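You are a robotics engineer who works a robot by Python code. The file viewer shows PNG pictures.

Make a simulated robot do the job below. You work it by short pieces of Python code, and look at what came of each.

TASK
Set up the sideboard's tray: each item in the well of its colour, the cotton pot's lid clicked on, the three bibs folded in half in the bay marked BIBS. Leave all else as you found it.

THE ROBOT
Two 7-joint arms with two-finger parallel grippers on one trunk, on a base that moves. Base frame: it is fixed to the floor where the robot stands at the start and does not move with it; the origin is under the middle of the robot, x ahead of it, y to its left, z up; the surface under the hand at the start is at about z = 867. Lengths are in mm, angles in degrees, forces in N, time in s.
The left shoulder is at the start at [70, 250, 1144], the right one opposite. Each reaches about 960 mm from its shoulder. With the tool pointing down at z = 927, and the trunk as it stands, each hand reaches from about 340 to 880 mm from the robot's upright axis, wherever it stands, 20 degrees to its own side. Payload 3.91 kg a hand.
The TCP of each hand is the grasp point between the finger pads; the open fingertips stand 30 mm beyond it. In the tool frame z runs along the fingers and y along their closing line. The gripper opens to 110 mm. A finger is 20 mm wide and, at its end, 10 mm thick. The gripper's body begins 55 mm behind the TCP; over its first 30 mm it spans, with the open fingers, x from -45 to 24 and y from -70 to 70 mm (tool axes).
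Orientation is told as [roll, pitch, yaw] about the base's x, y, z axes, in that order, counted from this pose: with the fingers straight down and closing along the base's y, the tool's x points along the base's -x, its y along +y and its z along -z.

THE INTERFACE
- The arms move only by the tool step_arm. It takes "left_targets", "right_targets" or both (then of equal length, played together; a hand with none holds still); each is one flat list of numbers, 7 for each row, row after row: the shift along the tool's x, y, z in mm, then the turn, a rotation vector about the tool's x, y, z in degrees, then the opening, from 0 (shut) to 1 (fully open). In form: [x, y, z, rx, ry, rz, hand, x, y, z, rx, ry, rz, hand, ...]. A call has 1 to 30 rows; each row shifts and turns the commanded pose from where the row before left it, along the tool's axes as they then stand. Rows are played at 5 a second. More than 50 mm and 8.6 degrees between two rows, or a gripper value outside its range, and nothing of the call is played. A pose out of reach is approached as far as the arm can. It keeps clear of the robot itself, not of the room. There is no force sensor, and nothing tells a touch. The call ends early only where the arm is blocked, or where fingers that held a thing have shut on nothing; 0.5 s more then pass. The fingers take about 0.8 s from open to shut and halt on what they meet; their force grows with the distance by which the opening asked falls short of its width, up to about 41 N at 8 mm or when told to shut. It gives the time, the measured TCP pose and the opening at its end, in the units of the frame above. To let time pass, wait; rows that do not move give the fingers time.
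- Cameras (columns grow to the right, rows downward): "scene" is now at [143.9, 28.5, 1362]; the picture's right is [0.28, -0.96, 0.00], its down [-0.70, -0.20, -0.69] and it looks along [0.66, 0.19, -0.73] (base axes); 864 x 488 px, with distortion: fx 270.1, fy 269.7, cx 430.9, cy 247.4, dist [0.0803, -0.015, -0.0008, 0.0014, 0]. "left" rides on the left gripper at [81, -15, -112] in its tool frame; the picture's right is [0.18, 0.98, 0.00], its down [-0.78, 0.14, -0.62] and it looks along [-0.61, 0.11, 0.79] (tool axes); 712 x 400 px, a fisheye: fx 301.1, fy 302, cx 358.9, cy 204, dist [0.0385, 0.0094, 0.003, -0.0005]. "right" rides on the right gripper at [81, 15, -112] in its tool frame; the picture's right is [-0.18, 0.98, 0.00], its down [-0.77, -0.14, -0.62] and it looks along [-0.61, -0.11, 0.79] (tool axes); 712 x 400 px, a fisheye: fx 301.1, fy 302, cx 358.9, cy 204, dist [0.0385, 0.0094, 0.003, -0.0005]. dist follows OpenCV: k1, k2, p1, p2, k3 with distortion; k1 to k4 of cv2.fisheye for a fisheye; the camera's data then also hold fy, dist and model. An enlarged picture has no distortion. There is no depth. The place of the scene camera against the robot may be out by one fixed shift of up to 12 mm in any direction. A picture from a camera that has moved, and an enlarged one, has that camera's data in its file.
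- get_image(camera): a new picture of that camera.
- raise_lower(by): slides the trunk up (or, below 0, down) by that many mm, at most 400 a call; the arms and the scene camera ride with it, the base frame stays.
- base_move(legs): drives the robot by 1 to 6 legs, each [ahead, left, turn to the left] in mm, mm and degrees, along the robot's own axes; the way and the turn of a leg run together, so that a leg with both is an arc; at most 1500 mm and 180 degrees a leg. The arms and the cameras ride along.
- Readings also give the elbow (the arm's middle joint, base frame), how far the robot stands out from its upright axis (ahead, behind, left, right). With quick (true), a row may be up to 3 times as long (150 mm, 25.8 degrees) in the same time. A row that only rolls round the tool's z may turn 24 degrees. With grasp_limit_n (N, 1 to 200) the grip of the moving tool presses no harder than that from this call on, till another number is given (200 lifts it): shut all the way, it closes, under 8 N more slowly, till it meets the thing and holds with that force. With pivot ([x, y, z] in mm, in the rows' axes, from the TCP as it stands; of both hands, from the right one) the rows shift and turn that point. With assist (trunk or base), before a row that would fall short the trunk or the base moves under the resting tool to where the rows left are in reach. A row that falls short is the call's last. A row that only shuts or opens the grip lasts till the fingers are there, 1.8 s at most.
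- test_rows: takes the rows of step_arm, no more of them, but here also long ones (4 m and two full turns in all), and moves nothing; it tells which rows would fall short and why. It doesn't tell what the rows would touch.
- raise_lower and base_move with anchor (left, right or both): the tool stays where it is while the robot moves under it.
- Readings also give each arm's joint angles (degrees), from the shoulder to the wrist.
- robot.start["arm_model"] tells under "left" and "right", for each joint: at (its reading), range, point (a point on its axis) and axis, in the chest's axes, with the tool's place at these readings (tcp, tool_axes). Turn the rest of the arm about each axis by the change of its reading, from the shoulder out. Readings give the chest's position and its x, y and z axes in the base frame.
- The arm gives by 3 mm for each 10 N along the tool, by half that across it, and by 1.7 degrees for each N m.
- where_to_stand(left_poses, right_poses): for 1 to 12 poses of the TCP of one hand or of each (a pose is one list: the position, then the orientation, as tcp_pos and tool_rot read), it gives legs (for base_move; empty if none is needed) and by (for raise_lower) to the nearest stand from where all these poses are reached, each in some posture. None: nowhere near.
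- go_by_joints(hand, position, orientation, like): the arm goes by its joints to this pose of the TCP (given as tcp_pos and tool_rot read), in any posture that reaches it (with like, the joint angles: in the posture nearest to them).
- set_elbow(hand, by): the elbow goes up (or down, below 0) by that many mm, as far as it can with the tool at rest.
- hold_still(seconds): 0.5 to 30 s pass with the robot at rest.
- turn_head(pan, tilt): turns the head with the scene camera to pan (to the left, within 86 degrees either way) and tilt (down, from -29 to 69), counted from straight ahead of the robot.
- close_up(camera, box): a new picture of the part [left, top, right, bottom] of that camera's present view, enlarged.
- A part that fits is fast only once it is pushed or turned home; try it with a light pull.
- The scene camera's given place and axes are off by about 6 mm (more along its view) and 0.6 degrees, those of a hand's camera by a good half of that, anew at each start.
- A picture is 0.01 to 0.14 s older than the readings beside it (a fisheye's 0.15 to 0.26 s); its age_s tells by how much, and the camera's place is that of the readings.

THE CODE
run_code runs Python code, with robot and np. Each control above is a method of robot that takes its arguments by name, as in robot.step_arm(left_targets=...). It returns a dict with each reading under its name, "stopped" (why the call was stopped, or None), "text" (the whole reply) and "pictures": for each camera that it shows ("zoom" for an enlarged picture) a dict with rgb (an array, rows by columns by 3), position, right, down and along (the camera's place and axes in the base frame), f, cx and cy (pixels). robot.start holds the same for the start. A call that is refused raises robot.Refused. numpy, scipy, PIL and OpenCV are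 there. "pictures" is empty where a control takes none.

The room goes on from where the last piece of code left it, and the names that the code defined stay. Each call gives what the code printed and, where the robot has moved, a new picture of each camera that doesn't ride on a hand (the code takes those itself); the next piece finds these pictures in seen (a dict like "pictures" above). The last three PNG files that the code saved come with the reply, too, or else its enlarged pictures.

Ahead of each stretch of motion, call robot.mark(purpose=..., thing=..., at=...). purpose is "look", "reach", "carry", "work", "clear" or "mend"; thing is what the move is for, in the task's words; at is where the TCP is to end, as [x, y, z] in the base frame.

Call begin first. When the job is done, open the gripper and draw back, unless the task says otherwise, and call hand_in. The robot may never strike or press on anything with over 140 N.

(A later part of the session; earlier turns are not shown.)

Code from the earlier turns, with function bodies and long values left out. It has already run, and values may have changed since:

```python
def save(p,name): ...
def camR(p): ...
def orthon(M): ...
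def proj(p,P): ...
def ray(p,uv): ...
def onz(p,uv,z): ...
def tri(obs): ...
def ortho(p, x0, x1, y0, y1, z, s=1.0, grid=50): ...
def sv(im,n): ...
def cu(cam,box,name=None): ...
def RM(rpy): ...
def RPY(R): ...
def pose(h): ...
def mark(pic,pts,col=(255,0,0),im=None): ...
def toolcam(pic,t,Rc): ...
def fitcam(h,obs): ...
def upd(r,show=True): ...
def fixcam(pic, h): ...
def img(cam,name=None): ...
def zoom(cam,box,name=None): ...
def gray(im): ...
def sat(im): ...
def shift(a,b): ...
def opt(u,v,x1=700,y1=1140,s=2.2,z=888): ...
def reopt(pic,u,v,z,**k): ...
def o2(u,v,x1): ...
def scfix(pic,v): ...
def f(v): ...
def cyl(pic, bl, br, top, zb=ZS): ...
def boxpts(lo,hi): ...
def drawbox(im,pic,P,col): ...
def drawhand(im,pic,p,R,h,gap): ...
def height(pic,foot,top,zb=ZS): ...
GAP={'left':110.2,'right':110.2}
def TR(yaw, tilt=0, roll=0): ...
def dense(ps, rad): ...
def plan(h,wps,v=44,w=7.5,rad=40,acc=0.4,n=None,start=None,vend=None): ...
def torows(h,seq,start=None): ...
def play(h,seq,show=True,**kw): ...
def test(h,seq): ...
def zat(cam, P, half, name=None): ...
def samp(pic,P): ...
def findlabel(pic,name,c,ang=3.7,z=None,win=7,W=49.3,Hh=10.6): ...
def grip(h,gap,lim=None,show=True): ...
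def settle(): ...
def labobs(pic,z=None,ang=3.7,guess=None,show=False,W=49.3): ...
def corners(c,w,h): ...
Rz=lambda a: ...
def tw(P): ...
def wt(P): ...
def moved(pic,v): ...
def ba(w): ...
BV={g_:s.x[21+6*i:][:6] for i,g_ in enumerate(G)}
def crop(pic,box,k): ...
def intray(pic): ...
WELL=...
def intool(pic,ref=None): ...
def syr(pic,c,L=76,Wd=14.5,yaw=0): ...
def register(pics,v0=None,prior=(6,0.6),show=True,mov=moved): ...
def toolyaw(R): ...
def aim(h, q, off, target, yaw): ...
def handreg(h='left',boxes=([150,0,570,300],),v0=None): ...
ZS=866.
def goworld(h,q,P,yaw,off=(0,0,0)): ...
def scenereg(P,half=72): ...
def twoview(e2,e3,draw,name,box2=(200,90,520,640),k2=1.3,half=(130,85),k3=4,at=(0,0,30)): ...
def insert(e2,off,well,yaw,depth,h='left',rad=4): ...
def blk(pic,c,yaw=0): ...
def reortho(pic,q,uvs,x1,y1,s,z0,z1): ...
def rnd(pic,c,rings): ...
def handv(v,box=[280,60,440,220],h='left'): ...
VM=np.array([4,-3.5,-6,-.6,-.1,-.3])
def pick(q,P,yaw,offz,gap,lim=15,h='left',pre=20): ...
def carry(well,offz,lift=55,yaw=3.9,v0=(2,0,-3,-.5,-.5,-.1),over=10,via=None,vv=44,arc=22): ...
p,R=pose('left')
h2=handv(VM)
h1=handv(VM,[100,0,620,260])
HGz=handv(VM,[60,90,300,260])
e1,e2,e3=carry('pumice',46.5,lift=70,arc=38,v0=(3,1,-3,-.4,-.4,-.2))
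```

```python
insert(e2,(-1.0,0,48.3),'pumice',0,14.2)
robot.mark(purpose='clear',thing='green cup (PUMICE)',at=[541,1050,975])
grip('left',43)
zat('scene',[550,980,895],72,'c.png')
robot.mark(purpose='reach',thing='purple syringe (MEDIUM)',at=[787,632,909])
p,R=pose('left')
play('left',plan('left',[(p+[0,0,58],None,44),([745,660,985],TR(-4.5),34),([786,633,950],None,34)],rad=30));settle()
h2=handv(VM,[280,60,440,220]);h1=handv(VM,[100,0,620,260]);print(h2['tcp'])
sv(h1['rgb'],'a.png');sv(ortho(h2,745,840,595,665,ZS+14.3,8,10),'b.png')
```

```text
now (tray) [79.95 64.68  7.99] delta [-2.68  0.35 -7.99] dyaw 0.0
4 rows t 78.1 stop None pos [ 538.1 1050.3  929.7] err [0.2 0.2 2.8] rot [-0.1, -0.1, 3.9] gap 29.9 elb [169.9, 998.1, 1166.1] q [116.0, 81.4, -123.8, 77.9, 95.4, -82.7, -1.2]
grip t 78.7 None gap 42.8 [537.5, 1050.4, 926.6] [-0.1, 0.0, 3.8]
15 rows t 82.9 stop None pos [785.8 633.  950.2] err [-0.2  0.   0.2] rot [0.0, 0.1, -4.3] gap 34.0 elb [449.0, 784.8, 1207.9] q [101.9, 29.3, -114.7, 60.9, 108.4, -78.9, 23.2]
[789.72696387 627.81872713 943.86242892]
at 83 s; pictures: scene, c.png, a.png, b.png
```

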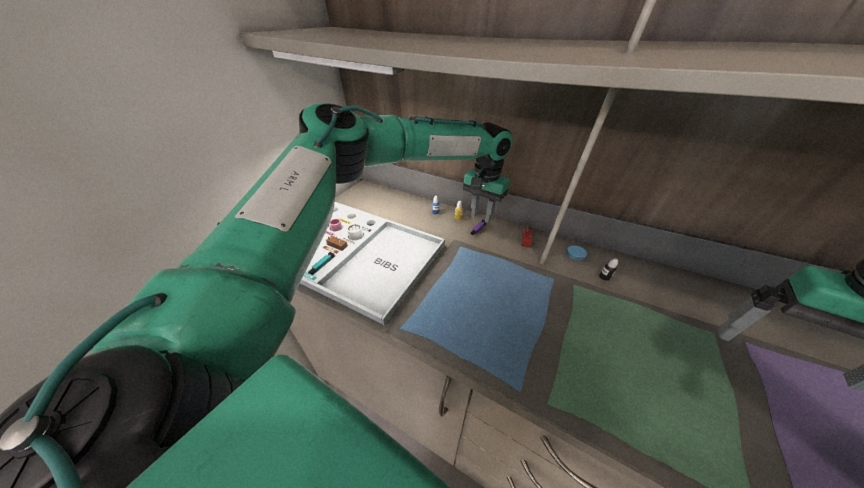

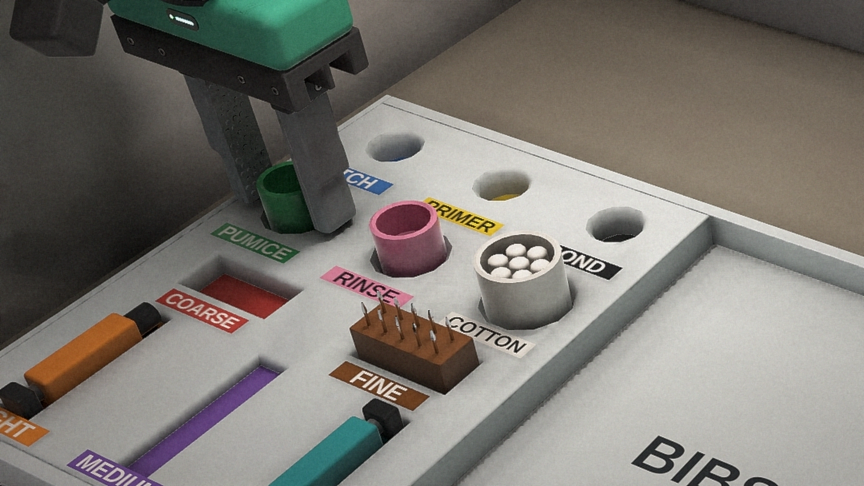

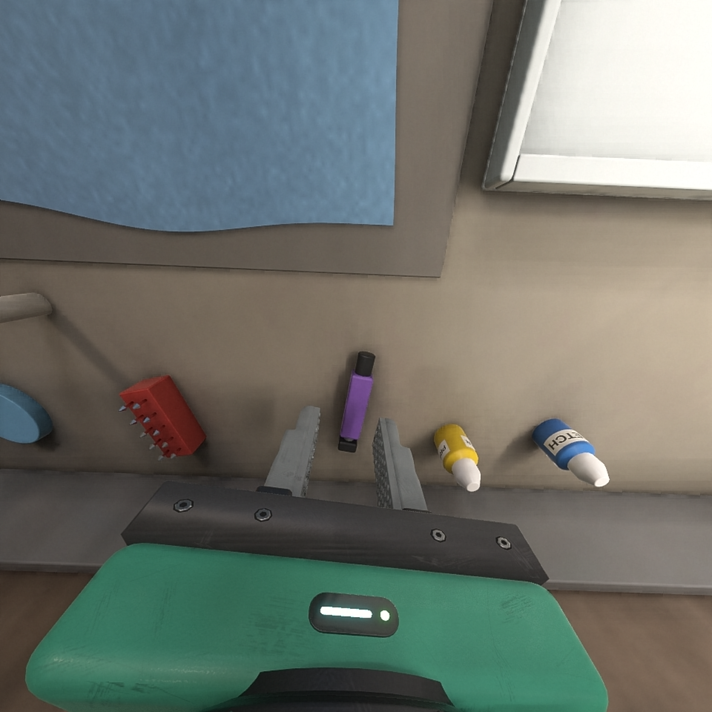

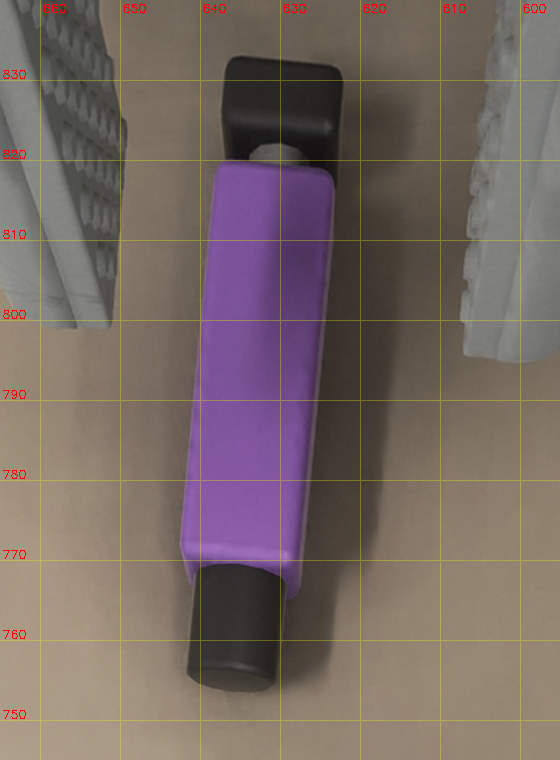

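```python
HP=h1;HPr=handv(VM,[120,90,260,230]);HPy=handv(VM,[420,130,600,270])
sv(np.hstack([ortho(HPr,770,870,450,550,ZS+26.7,5,10),ortho(HPy,770,870,670,830,ZS+1.7,5,10)]),'c.png')
pick(h2,(793.8,632.7),-5.3,38.2,30,pre=15)
robot.mark(purpose='carry',thing='purple syringe (MEDIUM)',at=[415,968,922])
e1,e2,e3=carry('medium',36.5,lift=72,arc=40,yaw=3.8,v0=(1,2,-1,-.3,-.6,-.1),over=12)
twoview(e2,e3,lambda q:syr(q,(0,0,36.5),75,14.3),'a.png');sv(e1['rgb'],'b.png')
```

```text
delta [  4.1   5.3 -39.7] dyaw -0.7
4 rows t 84.5 stop None pos [790.1 638.4 910.4] err [ 0.1  0.  -0.2] rot [0.0, 0.3, -5.3] gap 30.9 elb [453.9, 781.8, 1184.0] q [97.9, 28.9, -114.2, 58.7, 106.9, -76.7, 21.1]
grip t 86.4 None gap 14.3 [790.6, 638.3, 910.6] [0.0, 0.1, -5.3]
15 rows t 90.5 stop None pos [414.4 966.5 939.6] err [-1.  -0.4 -0.4] rot [0.0, 0.0, 3.7] gap 14.3 elb [44.1, 998.9, 1093.0] q [124.4, 102.7, -119.7, 109.4, 84.5, -96.1, 12.0]
reg [['light', 'medium', 'dark'], []] rms 0.06 [ 1.61  2.58 -0.34 -0.4  -0.19 -0.12]
reg [['fine', 'light', 'medium', 'dark']] rms 0.08 [-5.91  1.45  4.54 -0.75 -0.42 -0.46]
at 91 s; pictures: scene, c.png, a.png, b.png
```

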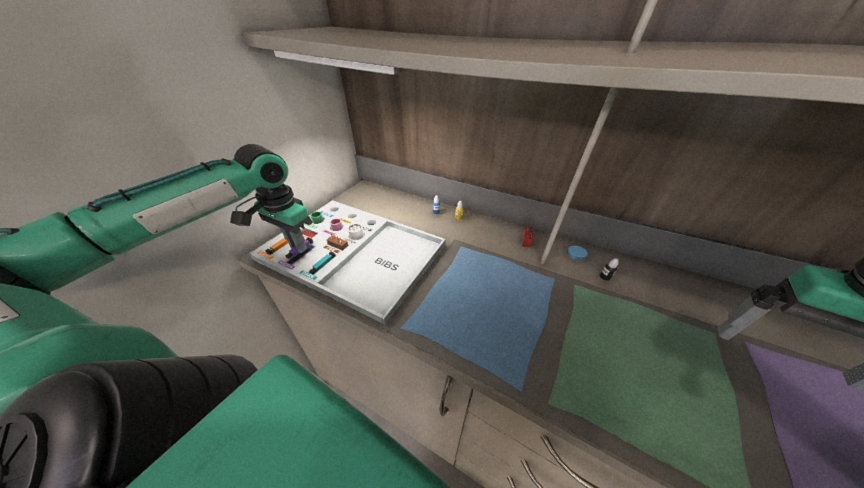

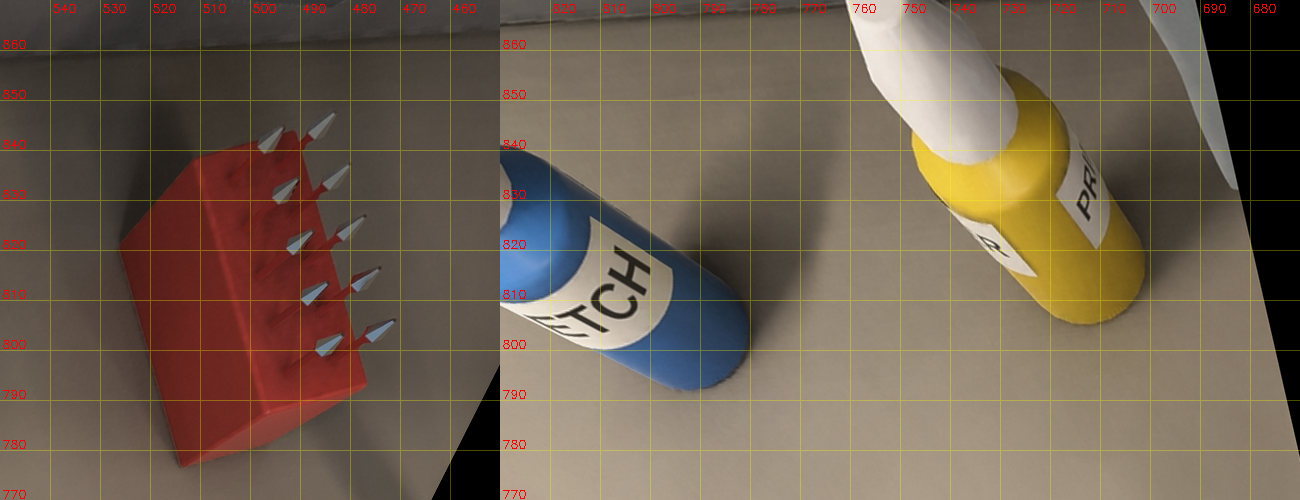

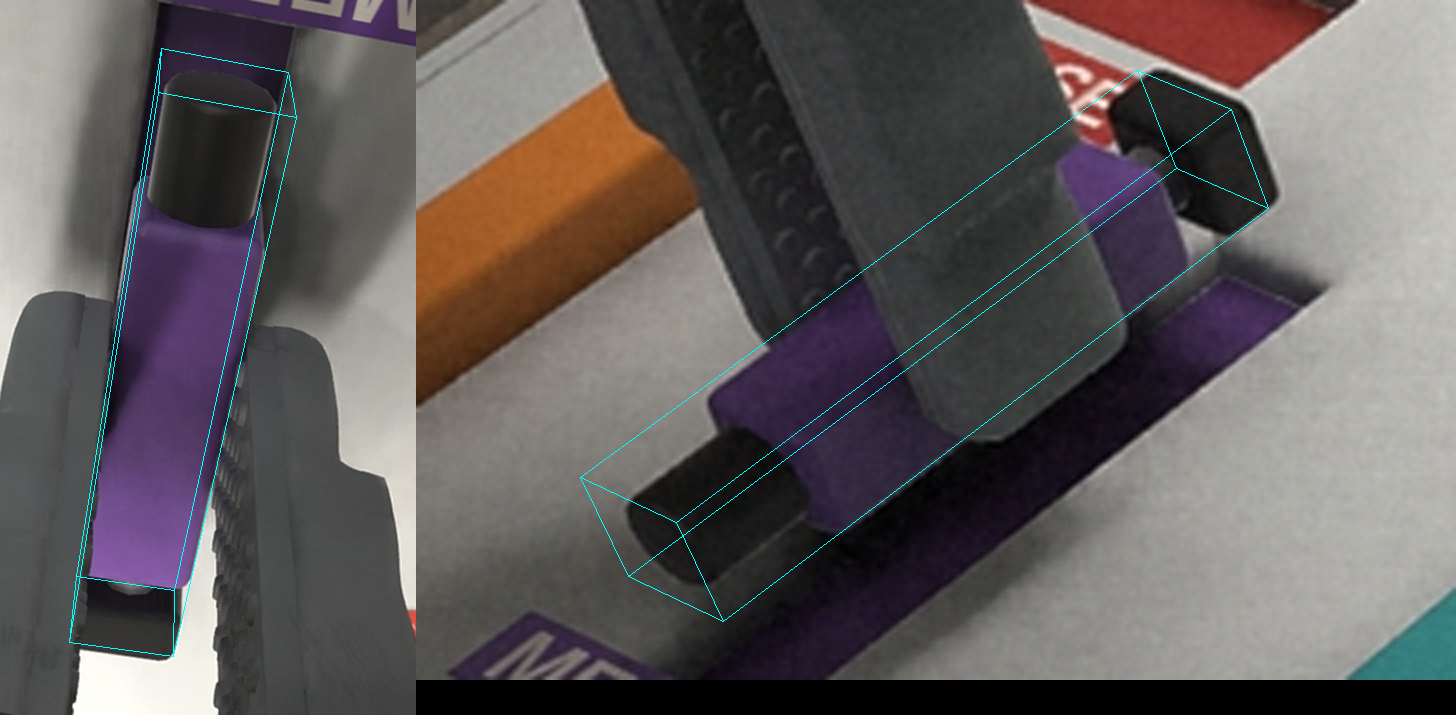

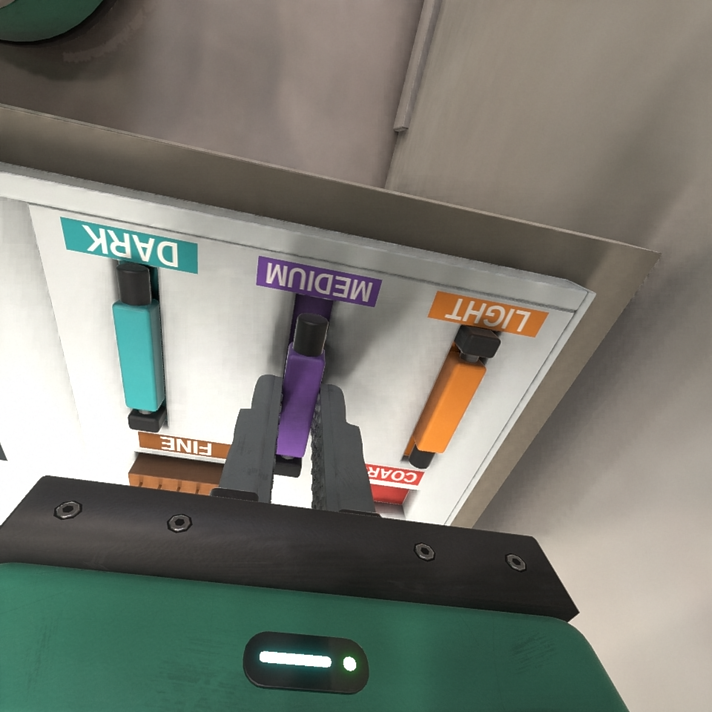

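```python
insert(e2,(-1.3,0,36.6),'medium',0,5.6)
robot.mark(purpose='clear',thing='purple syringe (MEDIUM)',at=[415,968,975])
grip('left',25)
zat('scene',[430,970,895],72,'c.png')
robot.mark(purpose='reach',thing='red bur block (COARSE)',at=[811,499,917])
p,R=pose('left')
sq=plan('left',[(p+[0,0,55],None,26),([770,560,980],TR(5),42),([810,501,957],None,42)],rad=30)
test('left',sq)
play('left',sq);settle()
VR=VM+[0,0,-1.5,0,0,0]
h2=handv(VR,[280,60,440,220]);h1=handv(VR,[60,0,580,260]);print(h2['tcp'])
sv(h1['rgb'],'a.png');sv(ortho(h2,775,860,460,530,ZS+25,8,10),'b.png')
```

```text
now (tray) [-52.81  -9.23  11.83] delta [ -1.53   0.52 -11.83] dyaw 0.12
4 rows t 92.1 stop None pos [413.1 966.9 922.1] err [-0.5  0.4  0.3] rot [0.0, 0.0, 3.7] gap 14.3 elb [41.1, 997.9, 1094.0] q [122.9, 102.9, -120.9, 109.3, 83.7, -93.4, 11.8]
grip t 92.7 None gap 25.2 [413.7, 966.3, 921.9] [0.0, 0.1, 4.2]
every row is in reach
17 rows t 97.3 stop None pos [807.6 500.9 958.4] err [-2.4 -0.1  1.4] rot [0.1, -0.1, 5.0] gap 42.2 elb [484.9, 686.1, 1202.2] q [100.0, 14.4, -112.3, 51.0, 109.8, -80.9, 38.2]
[811.41555743 495.56697448 949.90526288]
at 98 s; pictures: scene, c.png, a.png, b.png
```

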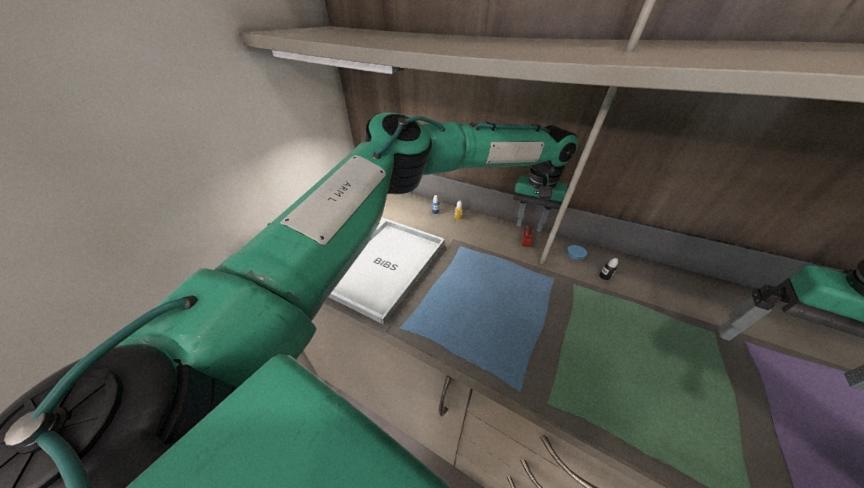

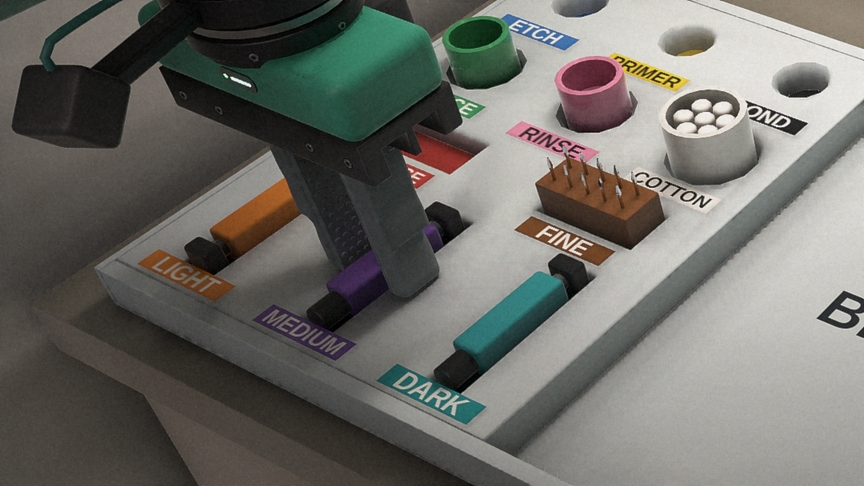

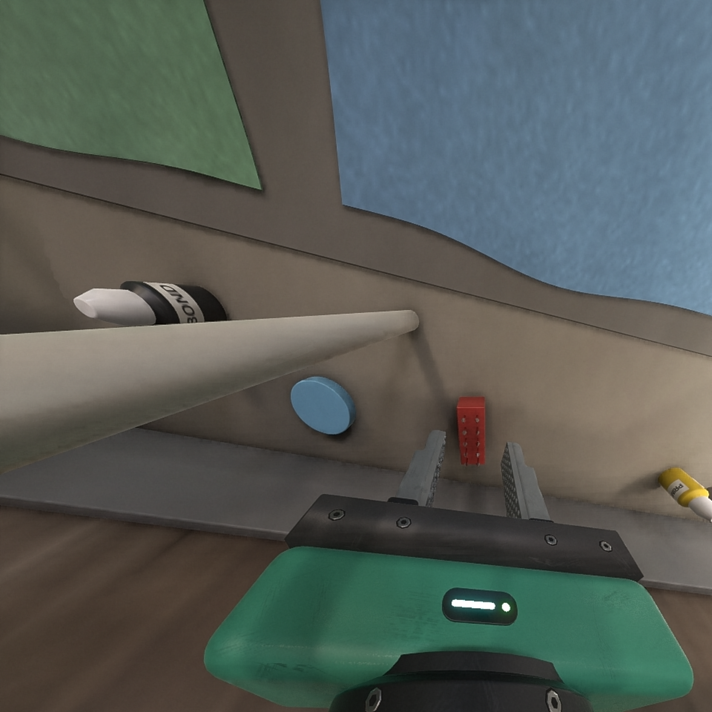

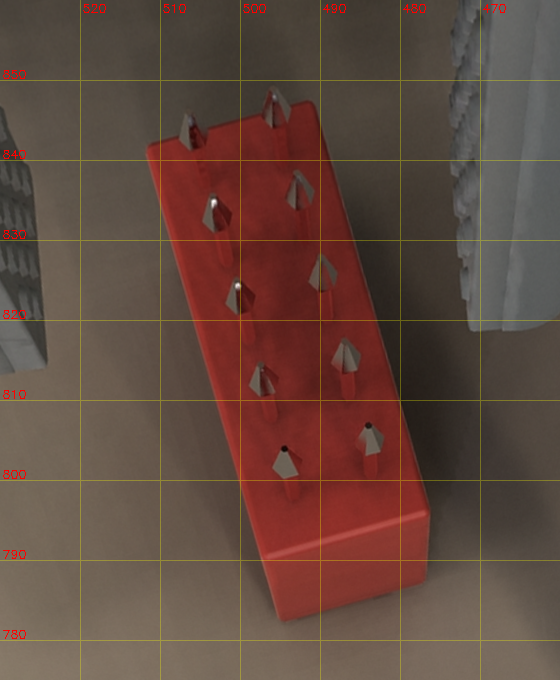

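```python
print('post',onz(h1,(408,321),ZS+1.4),'cam',h1['position'],'lid',onz(h1,(320,406),ZS+11.4),'bond',onz(h1,(88,303),ZS+61))
HR=h1;HRl=handv(VR,[130,120,270,260])
pick(h2,(818.1,494.0),6,44.8,38)
robot.mark(purpose='carry',thing='red bur block (COARSE)',at=[484,1026,922])
p,R=pose('left')
e1,e2,e3=carry('coarse',43.5,lift=55,arc=40,yaw=93.8,v0=(1.5,1.5,-1.5,-.3,-.5,-.1),over=10,via=[([745,620,985],R)])
twoview(e2,e3,lambda q:blk(q,(0,0,43.5),90),'a.png');sv(e1['rgb'],'b.png')
```

```text
post [[752.43480835 430.04037464 867.4       ]] cam [ 729.62953971  478.20149399 1063.07124261] lid [[830.03834971 364.6265233  877.4       ]] bond [[778.20133105 294.93588613 927.        ]]
delta [  6.5  -1.2 -39.1] dyaw 1.3
4 rows t 99.1 stop None pos [814.4 498.7 919. ] err [ 0.4 -0.7 -0.3] rot [0.2, 0.1, 5.8] gap 39.4 elb [489.8, 673.9, 1179.9] q [96.8, 12.6, -113.7, 47.7, 109.9, -78.4, 37.5]
grip t 101.3 None gap 21.4 [814.3, 499.2, 918.7] [0.1, -0.3, 6.3]
19 rows t 106.2 stop None pos [ 486.6 1027.1  945.5] err [ 1.9 -0.2  0. ] rot [0.4, 0.1, 93.6] gap 21.4 elb [114.2, 1005.1, 1141.0] q [117.0, 90.4, -117.4, 90.2, 89.8, -89.8, 93.4]
reg [['etch', 'primer', 'medium'], []] rms 0.07 [ 2.58  0.13 -1.05  0.18 -0.41 -0.13]
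reg [['coarse', 'fine', 'light']] rms 0.06 [-4.78  0.63  2.75 -0.64 -0.44 -0.36]
at 107 s; pictures: scene, a.png, b.png
```

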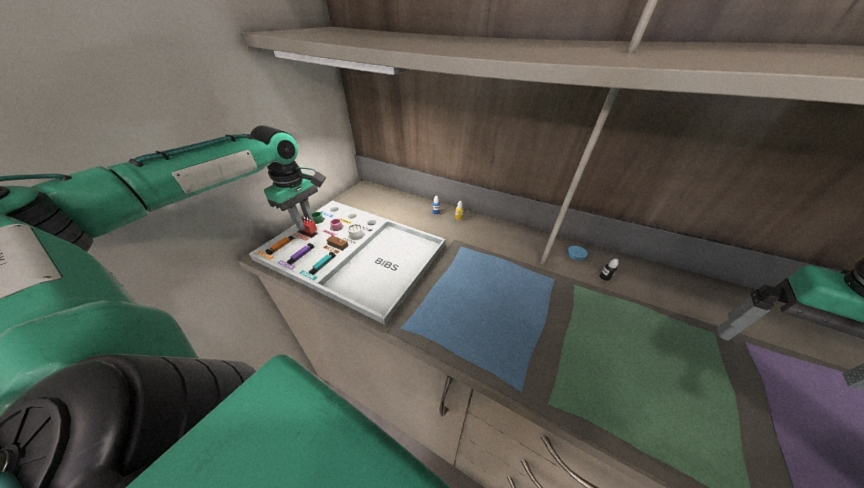

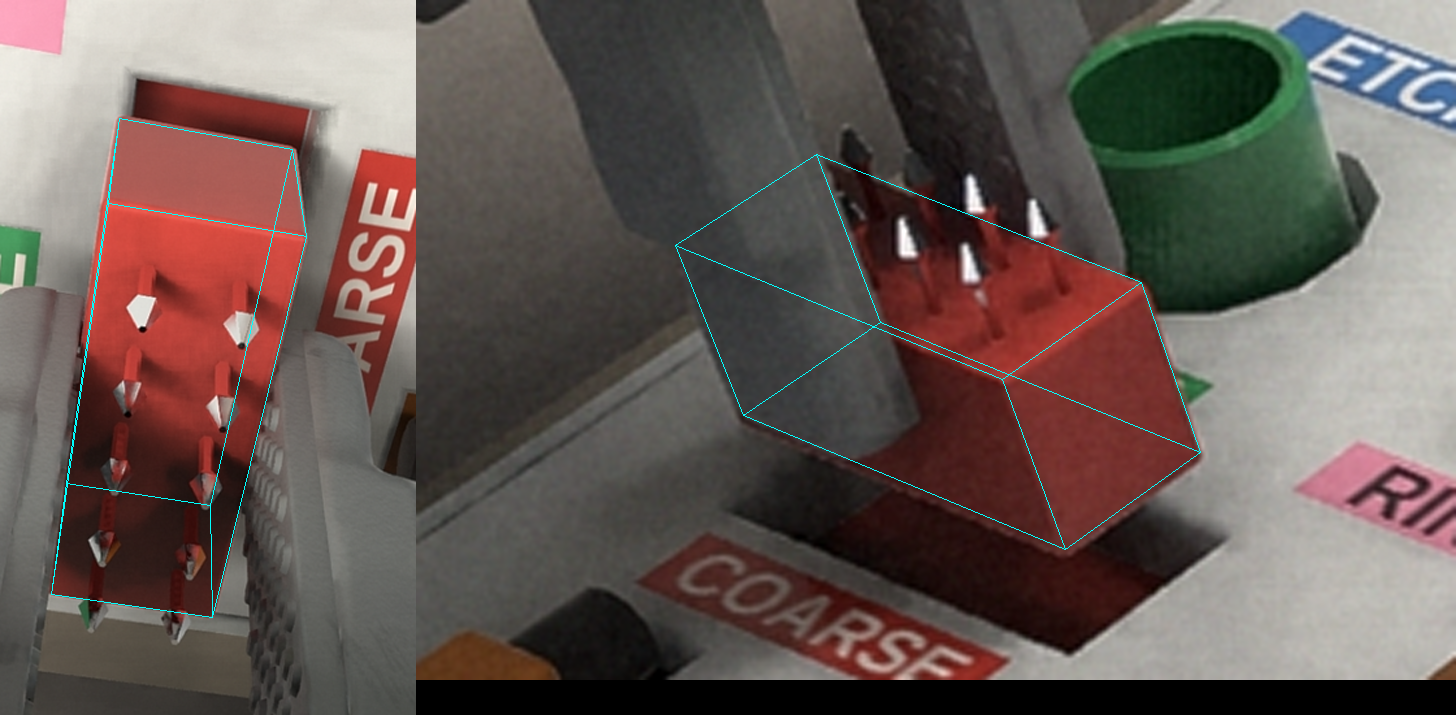

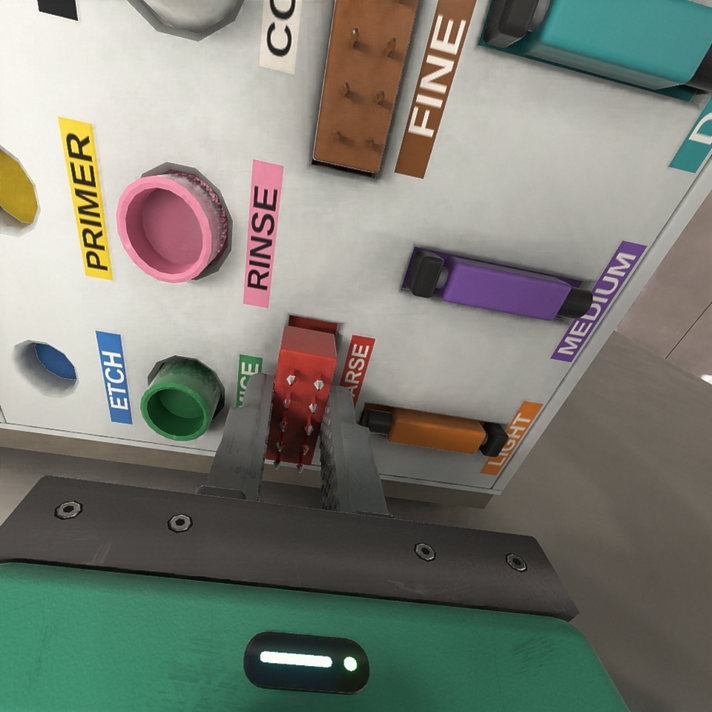

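```python
insert(e2,(0,0,43.7),'coarse',90,11.8)
robot.mark(purpose='clear',thing='red bur block (COARSE)',at=[484,1026,975])
grip('left',32)
zat('scene',[490,990,895],72,'c.png')
robot.mark(purpose='reach',thing='blue bottle (ETCH)',at=[799,796,925])
p,R=pose('left')
sq=plan('left',[(p+[0,0,55],None,33),([770,815,980],TR(3.7),46),([798,796,972],None,46)],rad=30)
play('left',sq);settle()
h2=handv(VR,[280,60,440,220]);h1=handv(VR,[100,0,620,260]);print(h2['tcp'])
sv(h1['rgb'],'a.png');sv(np.hstack([ortho(h2,775,850,755,825,ZS,8,10),h2['rgb'][:600]]),'b.png')
```

```text
now (tray) [22.51 46.24 10.01] delta [ -3.23   0.26 -10.01] dyaw 0.23
4 rows t 107.7 stop None pos [ 483.2 1027.9  924.2] err [-0.1  0.4  0.6] rot [0.4, 0.1, 93.6] gap 21.4 elb [111.9, 1004.9, 1139.0] q [114.9, 90.8, -118.3, 90.4, 89.7, -86.8, 93.3]
grip t 108.3 None gap 32.3 [484.1, 1027.5, 923.7] [0.4, 0.1, 94.2]
17 rows t 112.9 stop None pos [795.6 795.  973.5] err [-2.4 -1.   1.5] rot [0.0, -0.4, 3.5] gap 44.2 elb [422.0, 831.8, 1198.8] q [101.3, 37.2, -113.0, 48.8, 107.3, -83.5, 12.3]
[799.71420889 789.59450282 964.88199188]
at 113 s; pictures: scene, c.png, a.png, b.png
```

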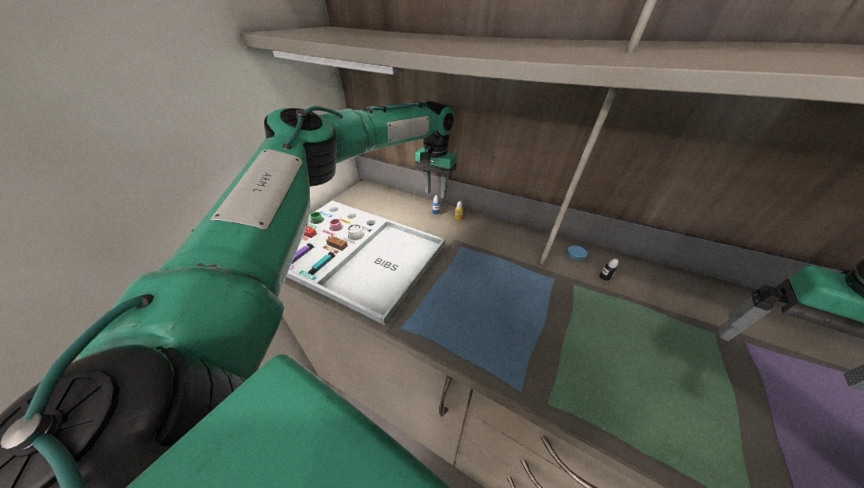

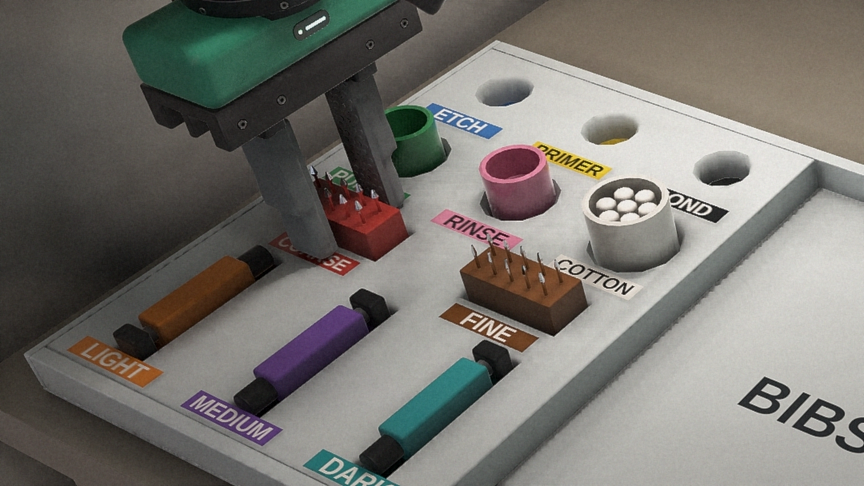

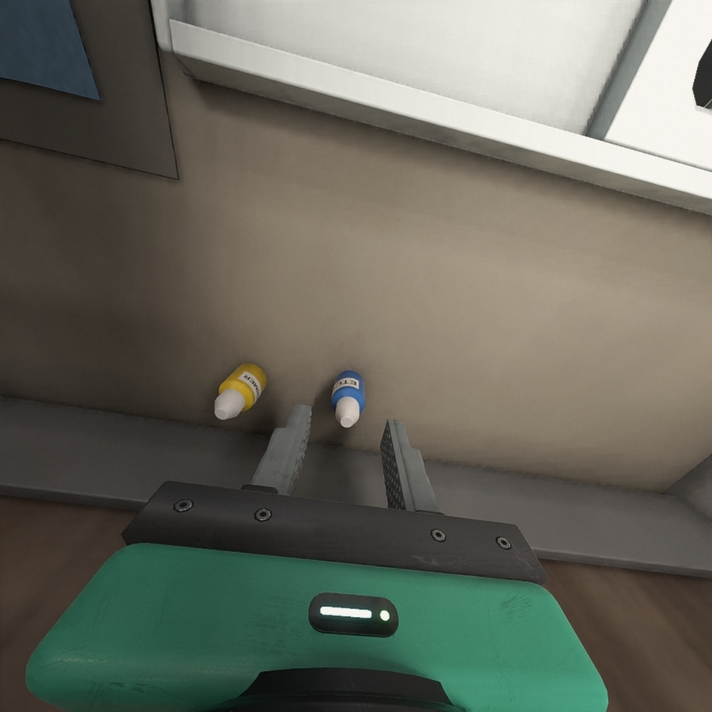

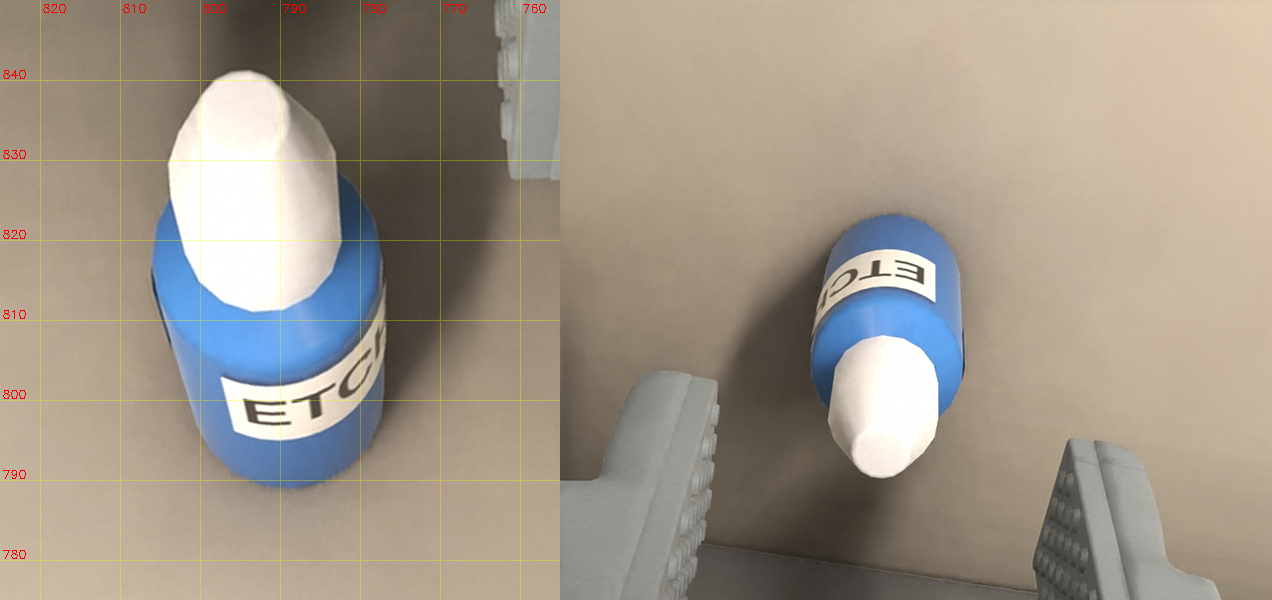

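```python
pick(h2,(801,789.4),3.6,50.5,40,pre=35,lim=12)
robot.mark(purpose='carry',thing='blue bottle (ETCH)',at=[607,1054,928])
e1,e2,e3=carry('etch',50.5,lift=52,arc=16,v0=(3.5,0,-4.5,-.4,-.4,-.2),over=10)
BOT=[(12,0),(12,33),(4,60)]
twoview(e2,e3,lambda q:rnd(q,(0,0,50.5),BOT),'a.png',box2=(100,130,620,640),k2=1.5,at=(0,0,20),half=(130,95));sv(e1['rgb'],'b.png')
```

```text
delta [  0.9   0.3 -48.4] dyaw 0.4
4 rows t 114.7 stop None pos [797.2 795.3 925. ] err [0.2 0.3 0.1] rot [0.0, -0.3, 3.9] gap 41.1 elb [427.0, 829.0, 1178.2] q [97.8, 36.6, -114.4, 47.9, 108.0, -79.3, 12.2]
grip t 116.4 None gap 22.8 [796.6, 795.0, 924.9] [0.1, -0.3, 3.9]
11 rows t 119.7 stop None pos [ 607.1 1055.8  954.9] err [ 0.1  0.4 -0.6] rot [-0.1, 0.1, 3.9] gap 22.8 elb [242.9, 976.0, 1182.1] q [108.9, 70.4, -117.6, 63.1, 100.1, -84.1, -5.5]
reg [['etch', 'primer', 'pumice'], ['etch']] rms 0.09 [ 4.12 -0.22 -3.96 -0.23 -0.38 -0.18]
reg [['pumice', 'coarse']] rms 0.13 [-1.97  0.58  1.12 -0.49 -0.23 -0.34]
at 120 s; pictures: scene, a.png, b.png
```

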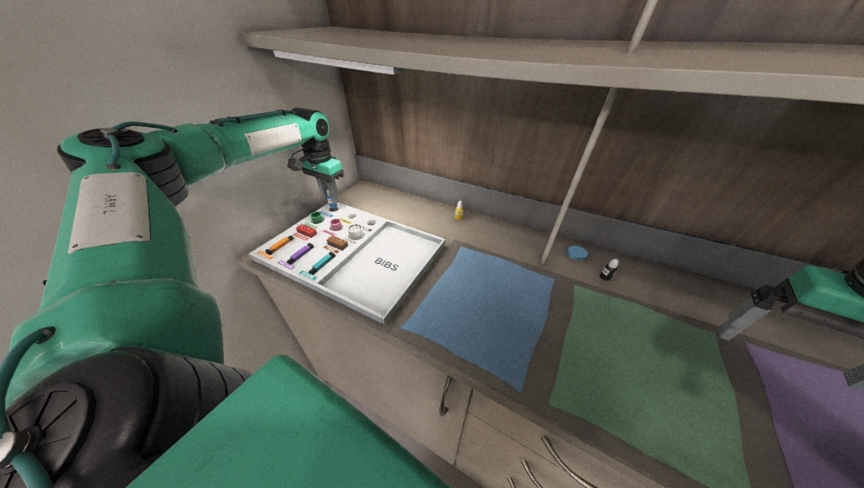

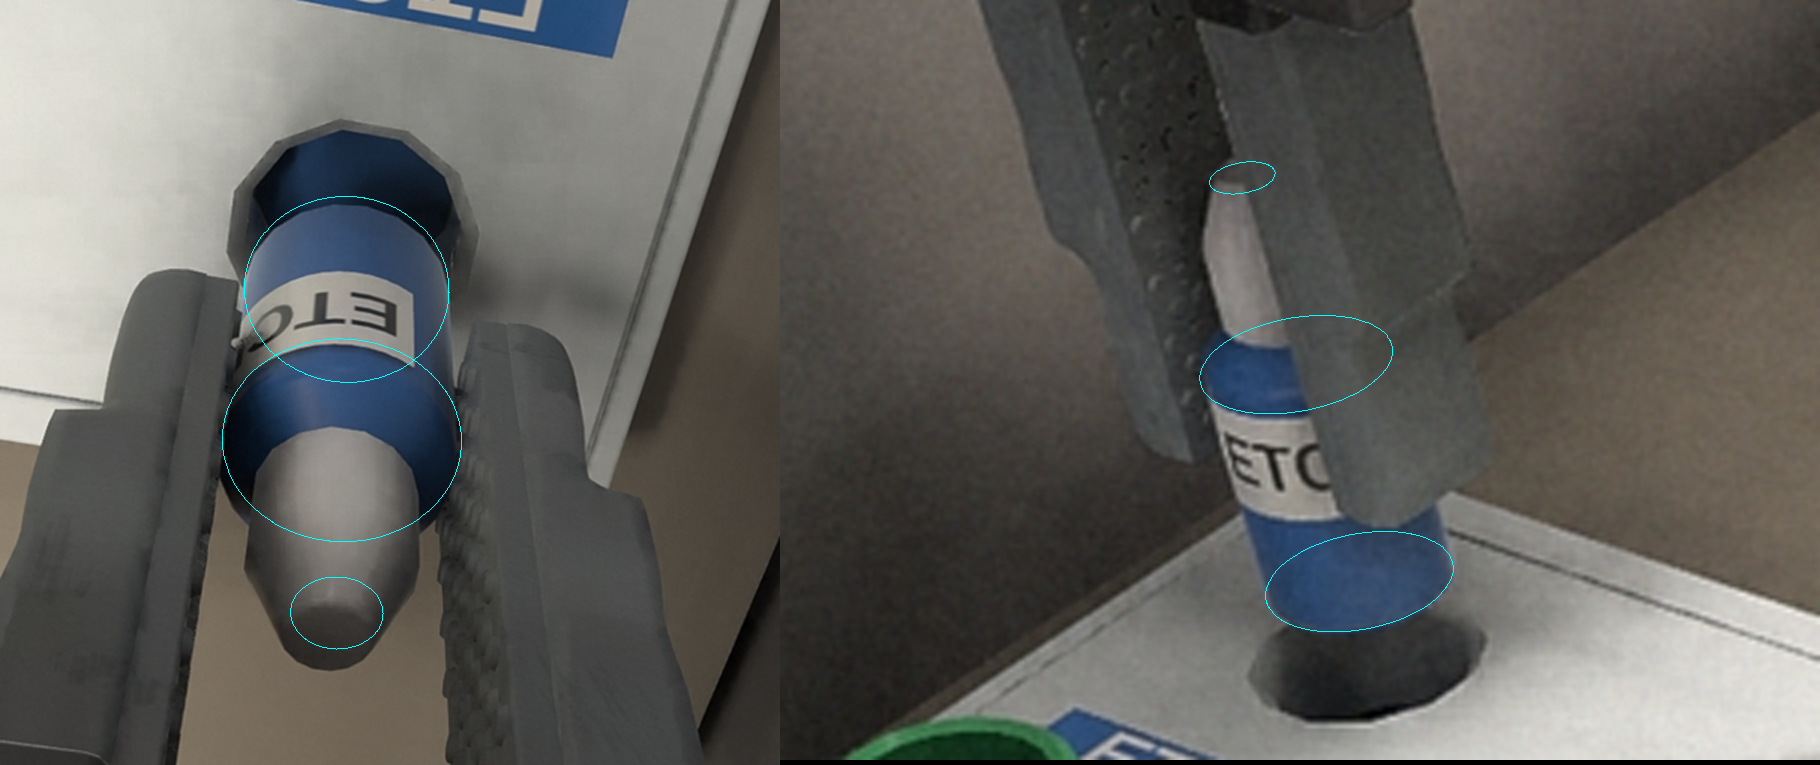

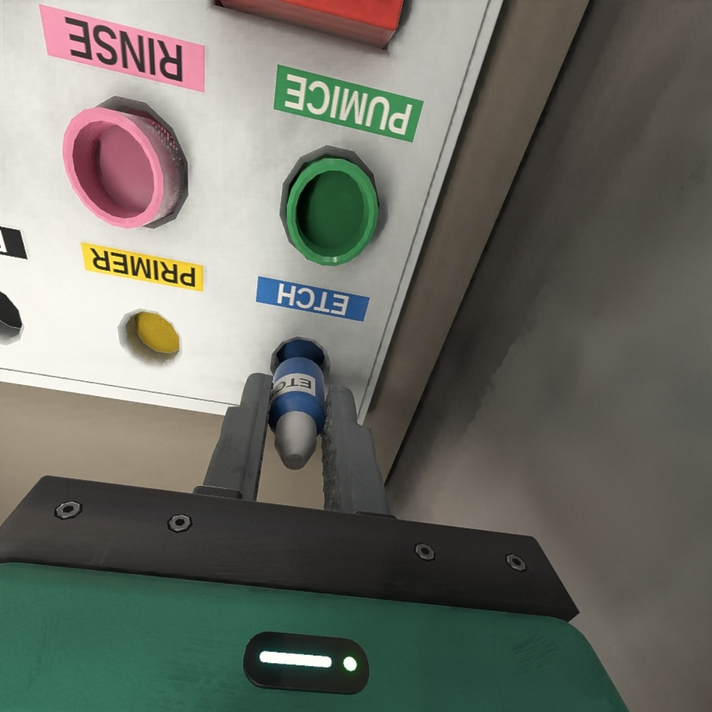

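```python
insert(e2,(-0.5,0,49.9),'etch',0,17.6)
robot.mark(purpose='clear',thing='blue bottle (ETCH)',at=[607,1054,985])
grip('left',36)
zat('scene',[570,1000,905],72,'c.png')
robot.mark(purpose='reach',thing='yellow bottle (PRIMER)',at=[811,717,925])
p,R=pose('left')
sq=plan('left',[(p+[0,0,60],None,38),([785,740,980],TR(3.7),46),([811,718,972],None,46)],rad=16)
play('left',sq);settle()
h2=handv(VR,[280,60,440,220]);h1=handv(VR,[100,0,620,260]);print(h2['tcp'])
sv(h1['rgb'],'a.png');sv(ortho(h2,785,860,675,745,ZS,8,10),'b.png')
```

```text
now (tray) [146.83  65.15  10.95] delta [ -1.83  -0.07 -10.95] dyaw 0.03
5 rows t 121.3 stop None pos [ 605.2 1056.1  928.9] err [-0.2  0.3  2.4] rot [-0.1, 0.0, 3.9] gap 22.8 elb [243.1, 975.9, 1174.0] q [105.8, 70.7, -117.3, 63.4, 100.3, -81.1, -5.5]
grip t 122.1 None gap 36.0 [605.3, 1055.3, 927.0] [-0.1, 0.0, 3.9]
12 rows t 125.5 stop None pos [810.7 718.7 972.2] err [-0.3  0.7  0.2] rot [0.2, -0.2, 3.9] gap 44.9 elb [445.0, 794.9, 1201.9] q [101.1, 31.0, -113.1, 49.0, 108.3, -83.1, 19.0]
[814.39896884 713.45227465 963.79889544]
at 126 s; pictures: scene, c.png, a.png, b.png
```

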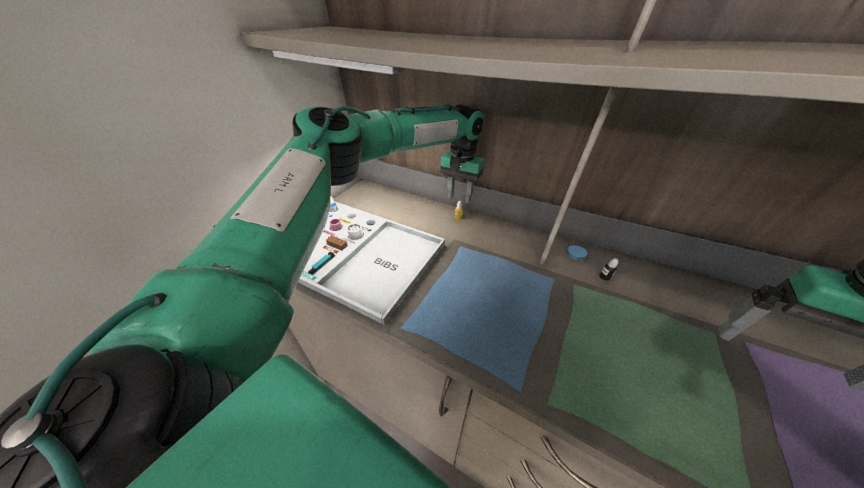

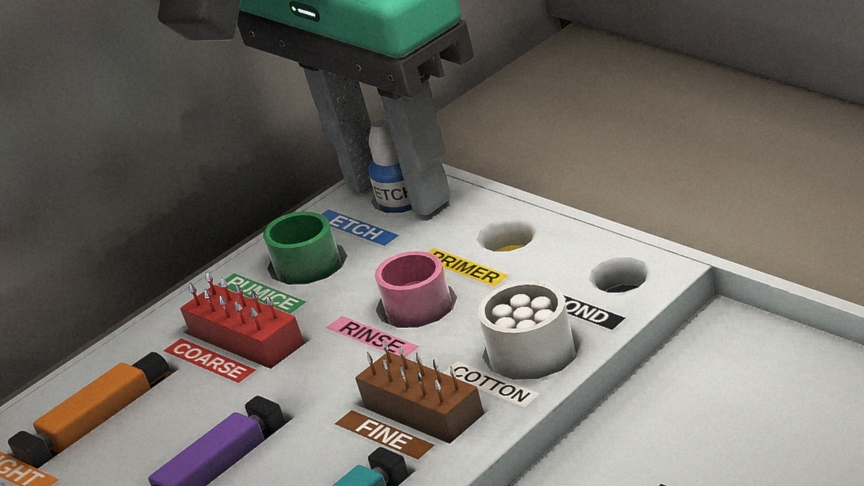

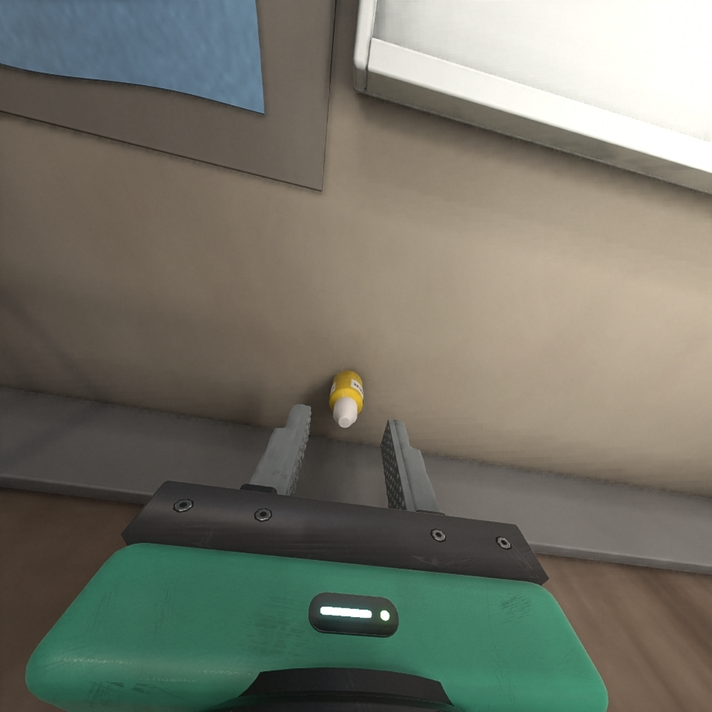

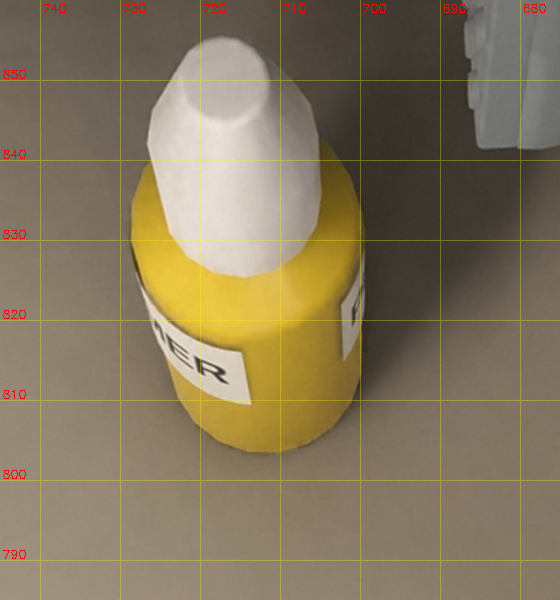

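```python
pick(h2,(815.4,711.8),3.6,51,40,pre=35,lim=12)
robot.mark(purpose='carry',thing='yellow bottle (PRIMER)',at=[611,981,928])
e1,e2,e3=carry('primer',50.5,lift=52,arc=16,v0=(4,-0.5,-4,-.4,-.4,-.2),over=10)
twoview(e2,e3,lambda q:rnd(q,(0,0,50.5),BOT),'a.png',box2=(100,130,620,640),k2=1.5,at=(0,0,20),half=(130,95));sv(e1['rgb'],'b.png')
```

```text
delta [  0.8  -1.3 -46.8] dyaw 0.0
4 rows t 127.4 stop None pos [812.2 717.  925.1] err [ 0.7 -0.4 -0.3] rot [0.2, 0.0, 3.8] gap 38.8 elb [450.0, 791.0, 1179.9] q [97.6, 30.3, -114.4, 48.2, 108.6, -79.3, 18.6]
grip t 128.8 None gap 22.8 [812.5, 717.6, 925.3] [-0.2, 0.1, 3.9]
11 rows t 130.9 stop stopped in row 8 (left hand): the held thing left the tool; the commanded pose is now the measured one pos [677.  895.4 973.3] err [ 65.8 -87.1  18.3] rot [0.1, 0.1, 3.8] gap 2.0 elb [307.1, 939.9, 1207.1] q [109.5, 59.3, -117.5, 72.6, 102.4, -82.9, 13.9]
time: 130.9
left_tcp_pos: [677.0, 895.4, 973.3]
left_tool_rot: [0.1, 0.1, 3.8]
left_finger_gap: 2.0
left_joint angles: [109.5, 59.3, -117.5, 72.6, 102.4, -82.9, 13.9]
left_elbow: [307.1, 939.9, 1207.1]
right_tcp_pos: [583.6, 105.3, 1026.8]
right_tool_rot: [-0.2, 0.3, 0.0]
right_finger_gap: 110.2
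right_joint angles: [92.5, 50.5, -81.5, 107.5, 94.6, -99.6, 57.5]
right_elbow: [367.0, -192.0, 1156.9]
left joints allow a turn about the tool's z of: [180.0, -160.0]
trunk travel left (down, up): [-577.0, 363.0]
robot x, y, heading: [28.0, 355.5, 0.0]
stands out: [700.0, 290.0, 660.0, 620.0]
chest position: [32.1, 354.8, 1141.9]
chest axes: [[1.0, 0.0005, -0.0042], [-0.0005, 1.0, -0.0004], [0.0042, 0.0004, 1.0]]
head pan, tilt: [32.1, 42.0]
stopped in row 8 (left hand): the held thing left the tool; the commanded pose is now the measured one
Traceback (most recent call last):
  File "code46", line 4, in <module>
    e1,e2,e3=carry('primer',50.5,lift=52,arc=16,v0=(4,-0.5,-4,-.4,-.4,-.2),over=10)
             ~~~~~^^^^^^^^^^^^^^^^^^^^^^^^^^^^^^^^^^^^^^^^^^^^^^^^^^^^^^^^^^^^^^^^^
  File "code36", line 9, in carry
    play('left',plan('left',wps,rad=35,v=vv));settle()
    ~~~~^^^^^^^^^^^^^^^^^^^^^^^^^^^^^^^^^^^^^
  File "code15", line 49, in play
    if r['stopped']: print(r['text']);raise RuntimeError('stopped')
                                      ^^^^^^^^^^^^^^^^^^^^^^^^^^^^^
RuntimeError: stopped
at 131 s; pictures: scene
```

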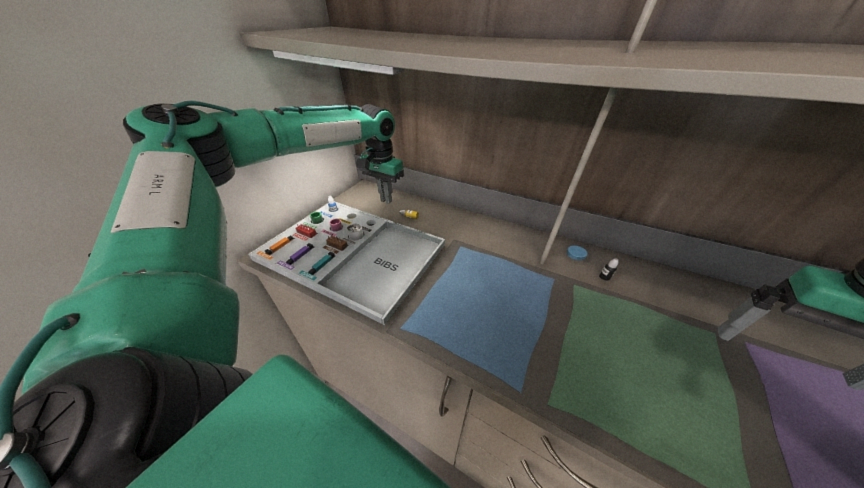

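```python
GAP['left']=0
settle()
Y1=zat('scene',[740,860,880],72,'a.png');Y1=moved(Y1,BV['S'])
(h1,),v=handreg(boxes=([100,0,620,260],),v0=[4,-2,-5,-.5,-.2,-.2]);sv(h1['rgb'],'b.png')
h2=moved(zat('left',[745,850,878],70),v);sv(h2['rgb'],'c.png')
```

```text
reg [['etch', 'primer', 'bond', 'rinse']] rms 0.11 [ 2.9  -1.57 -3.77 -0.89 -0.57 -0.23]
at 131 s; pictures: scene, a.png, b.png, c.png
```

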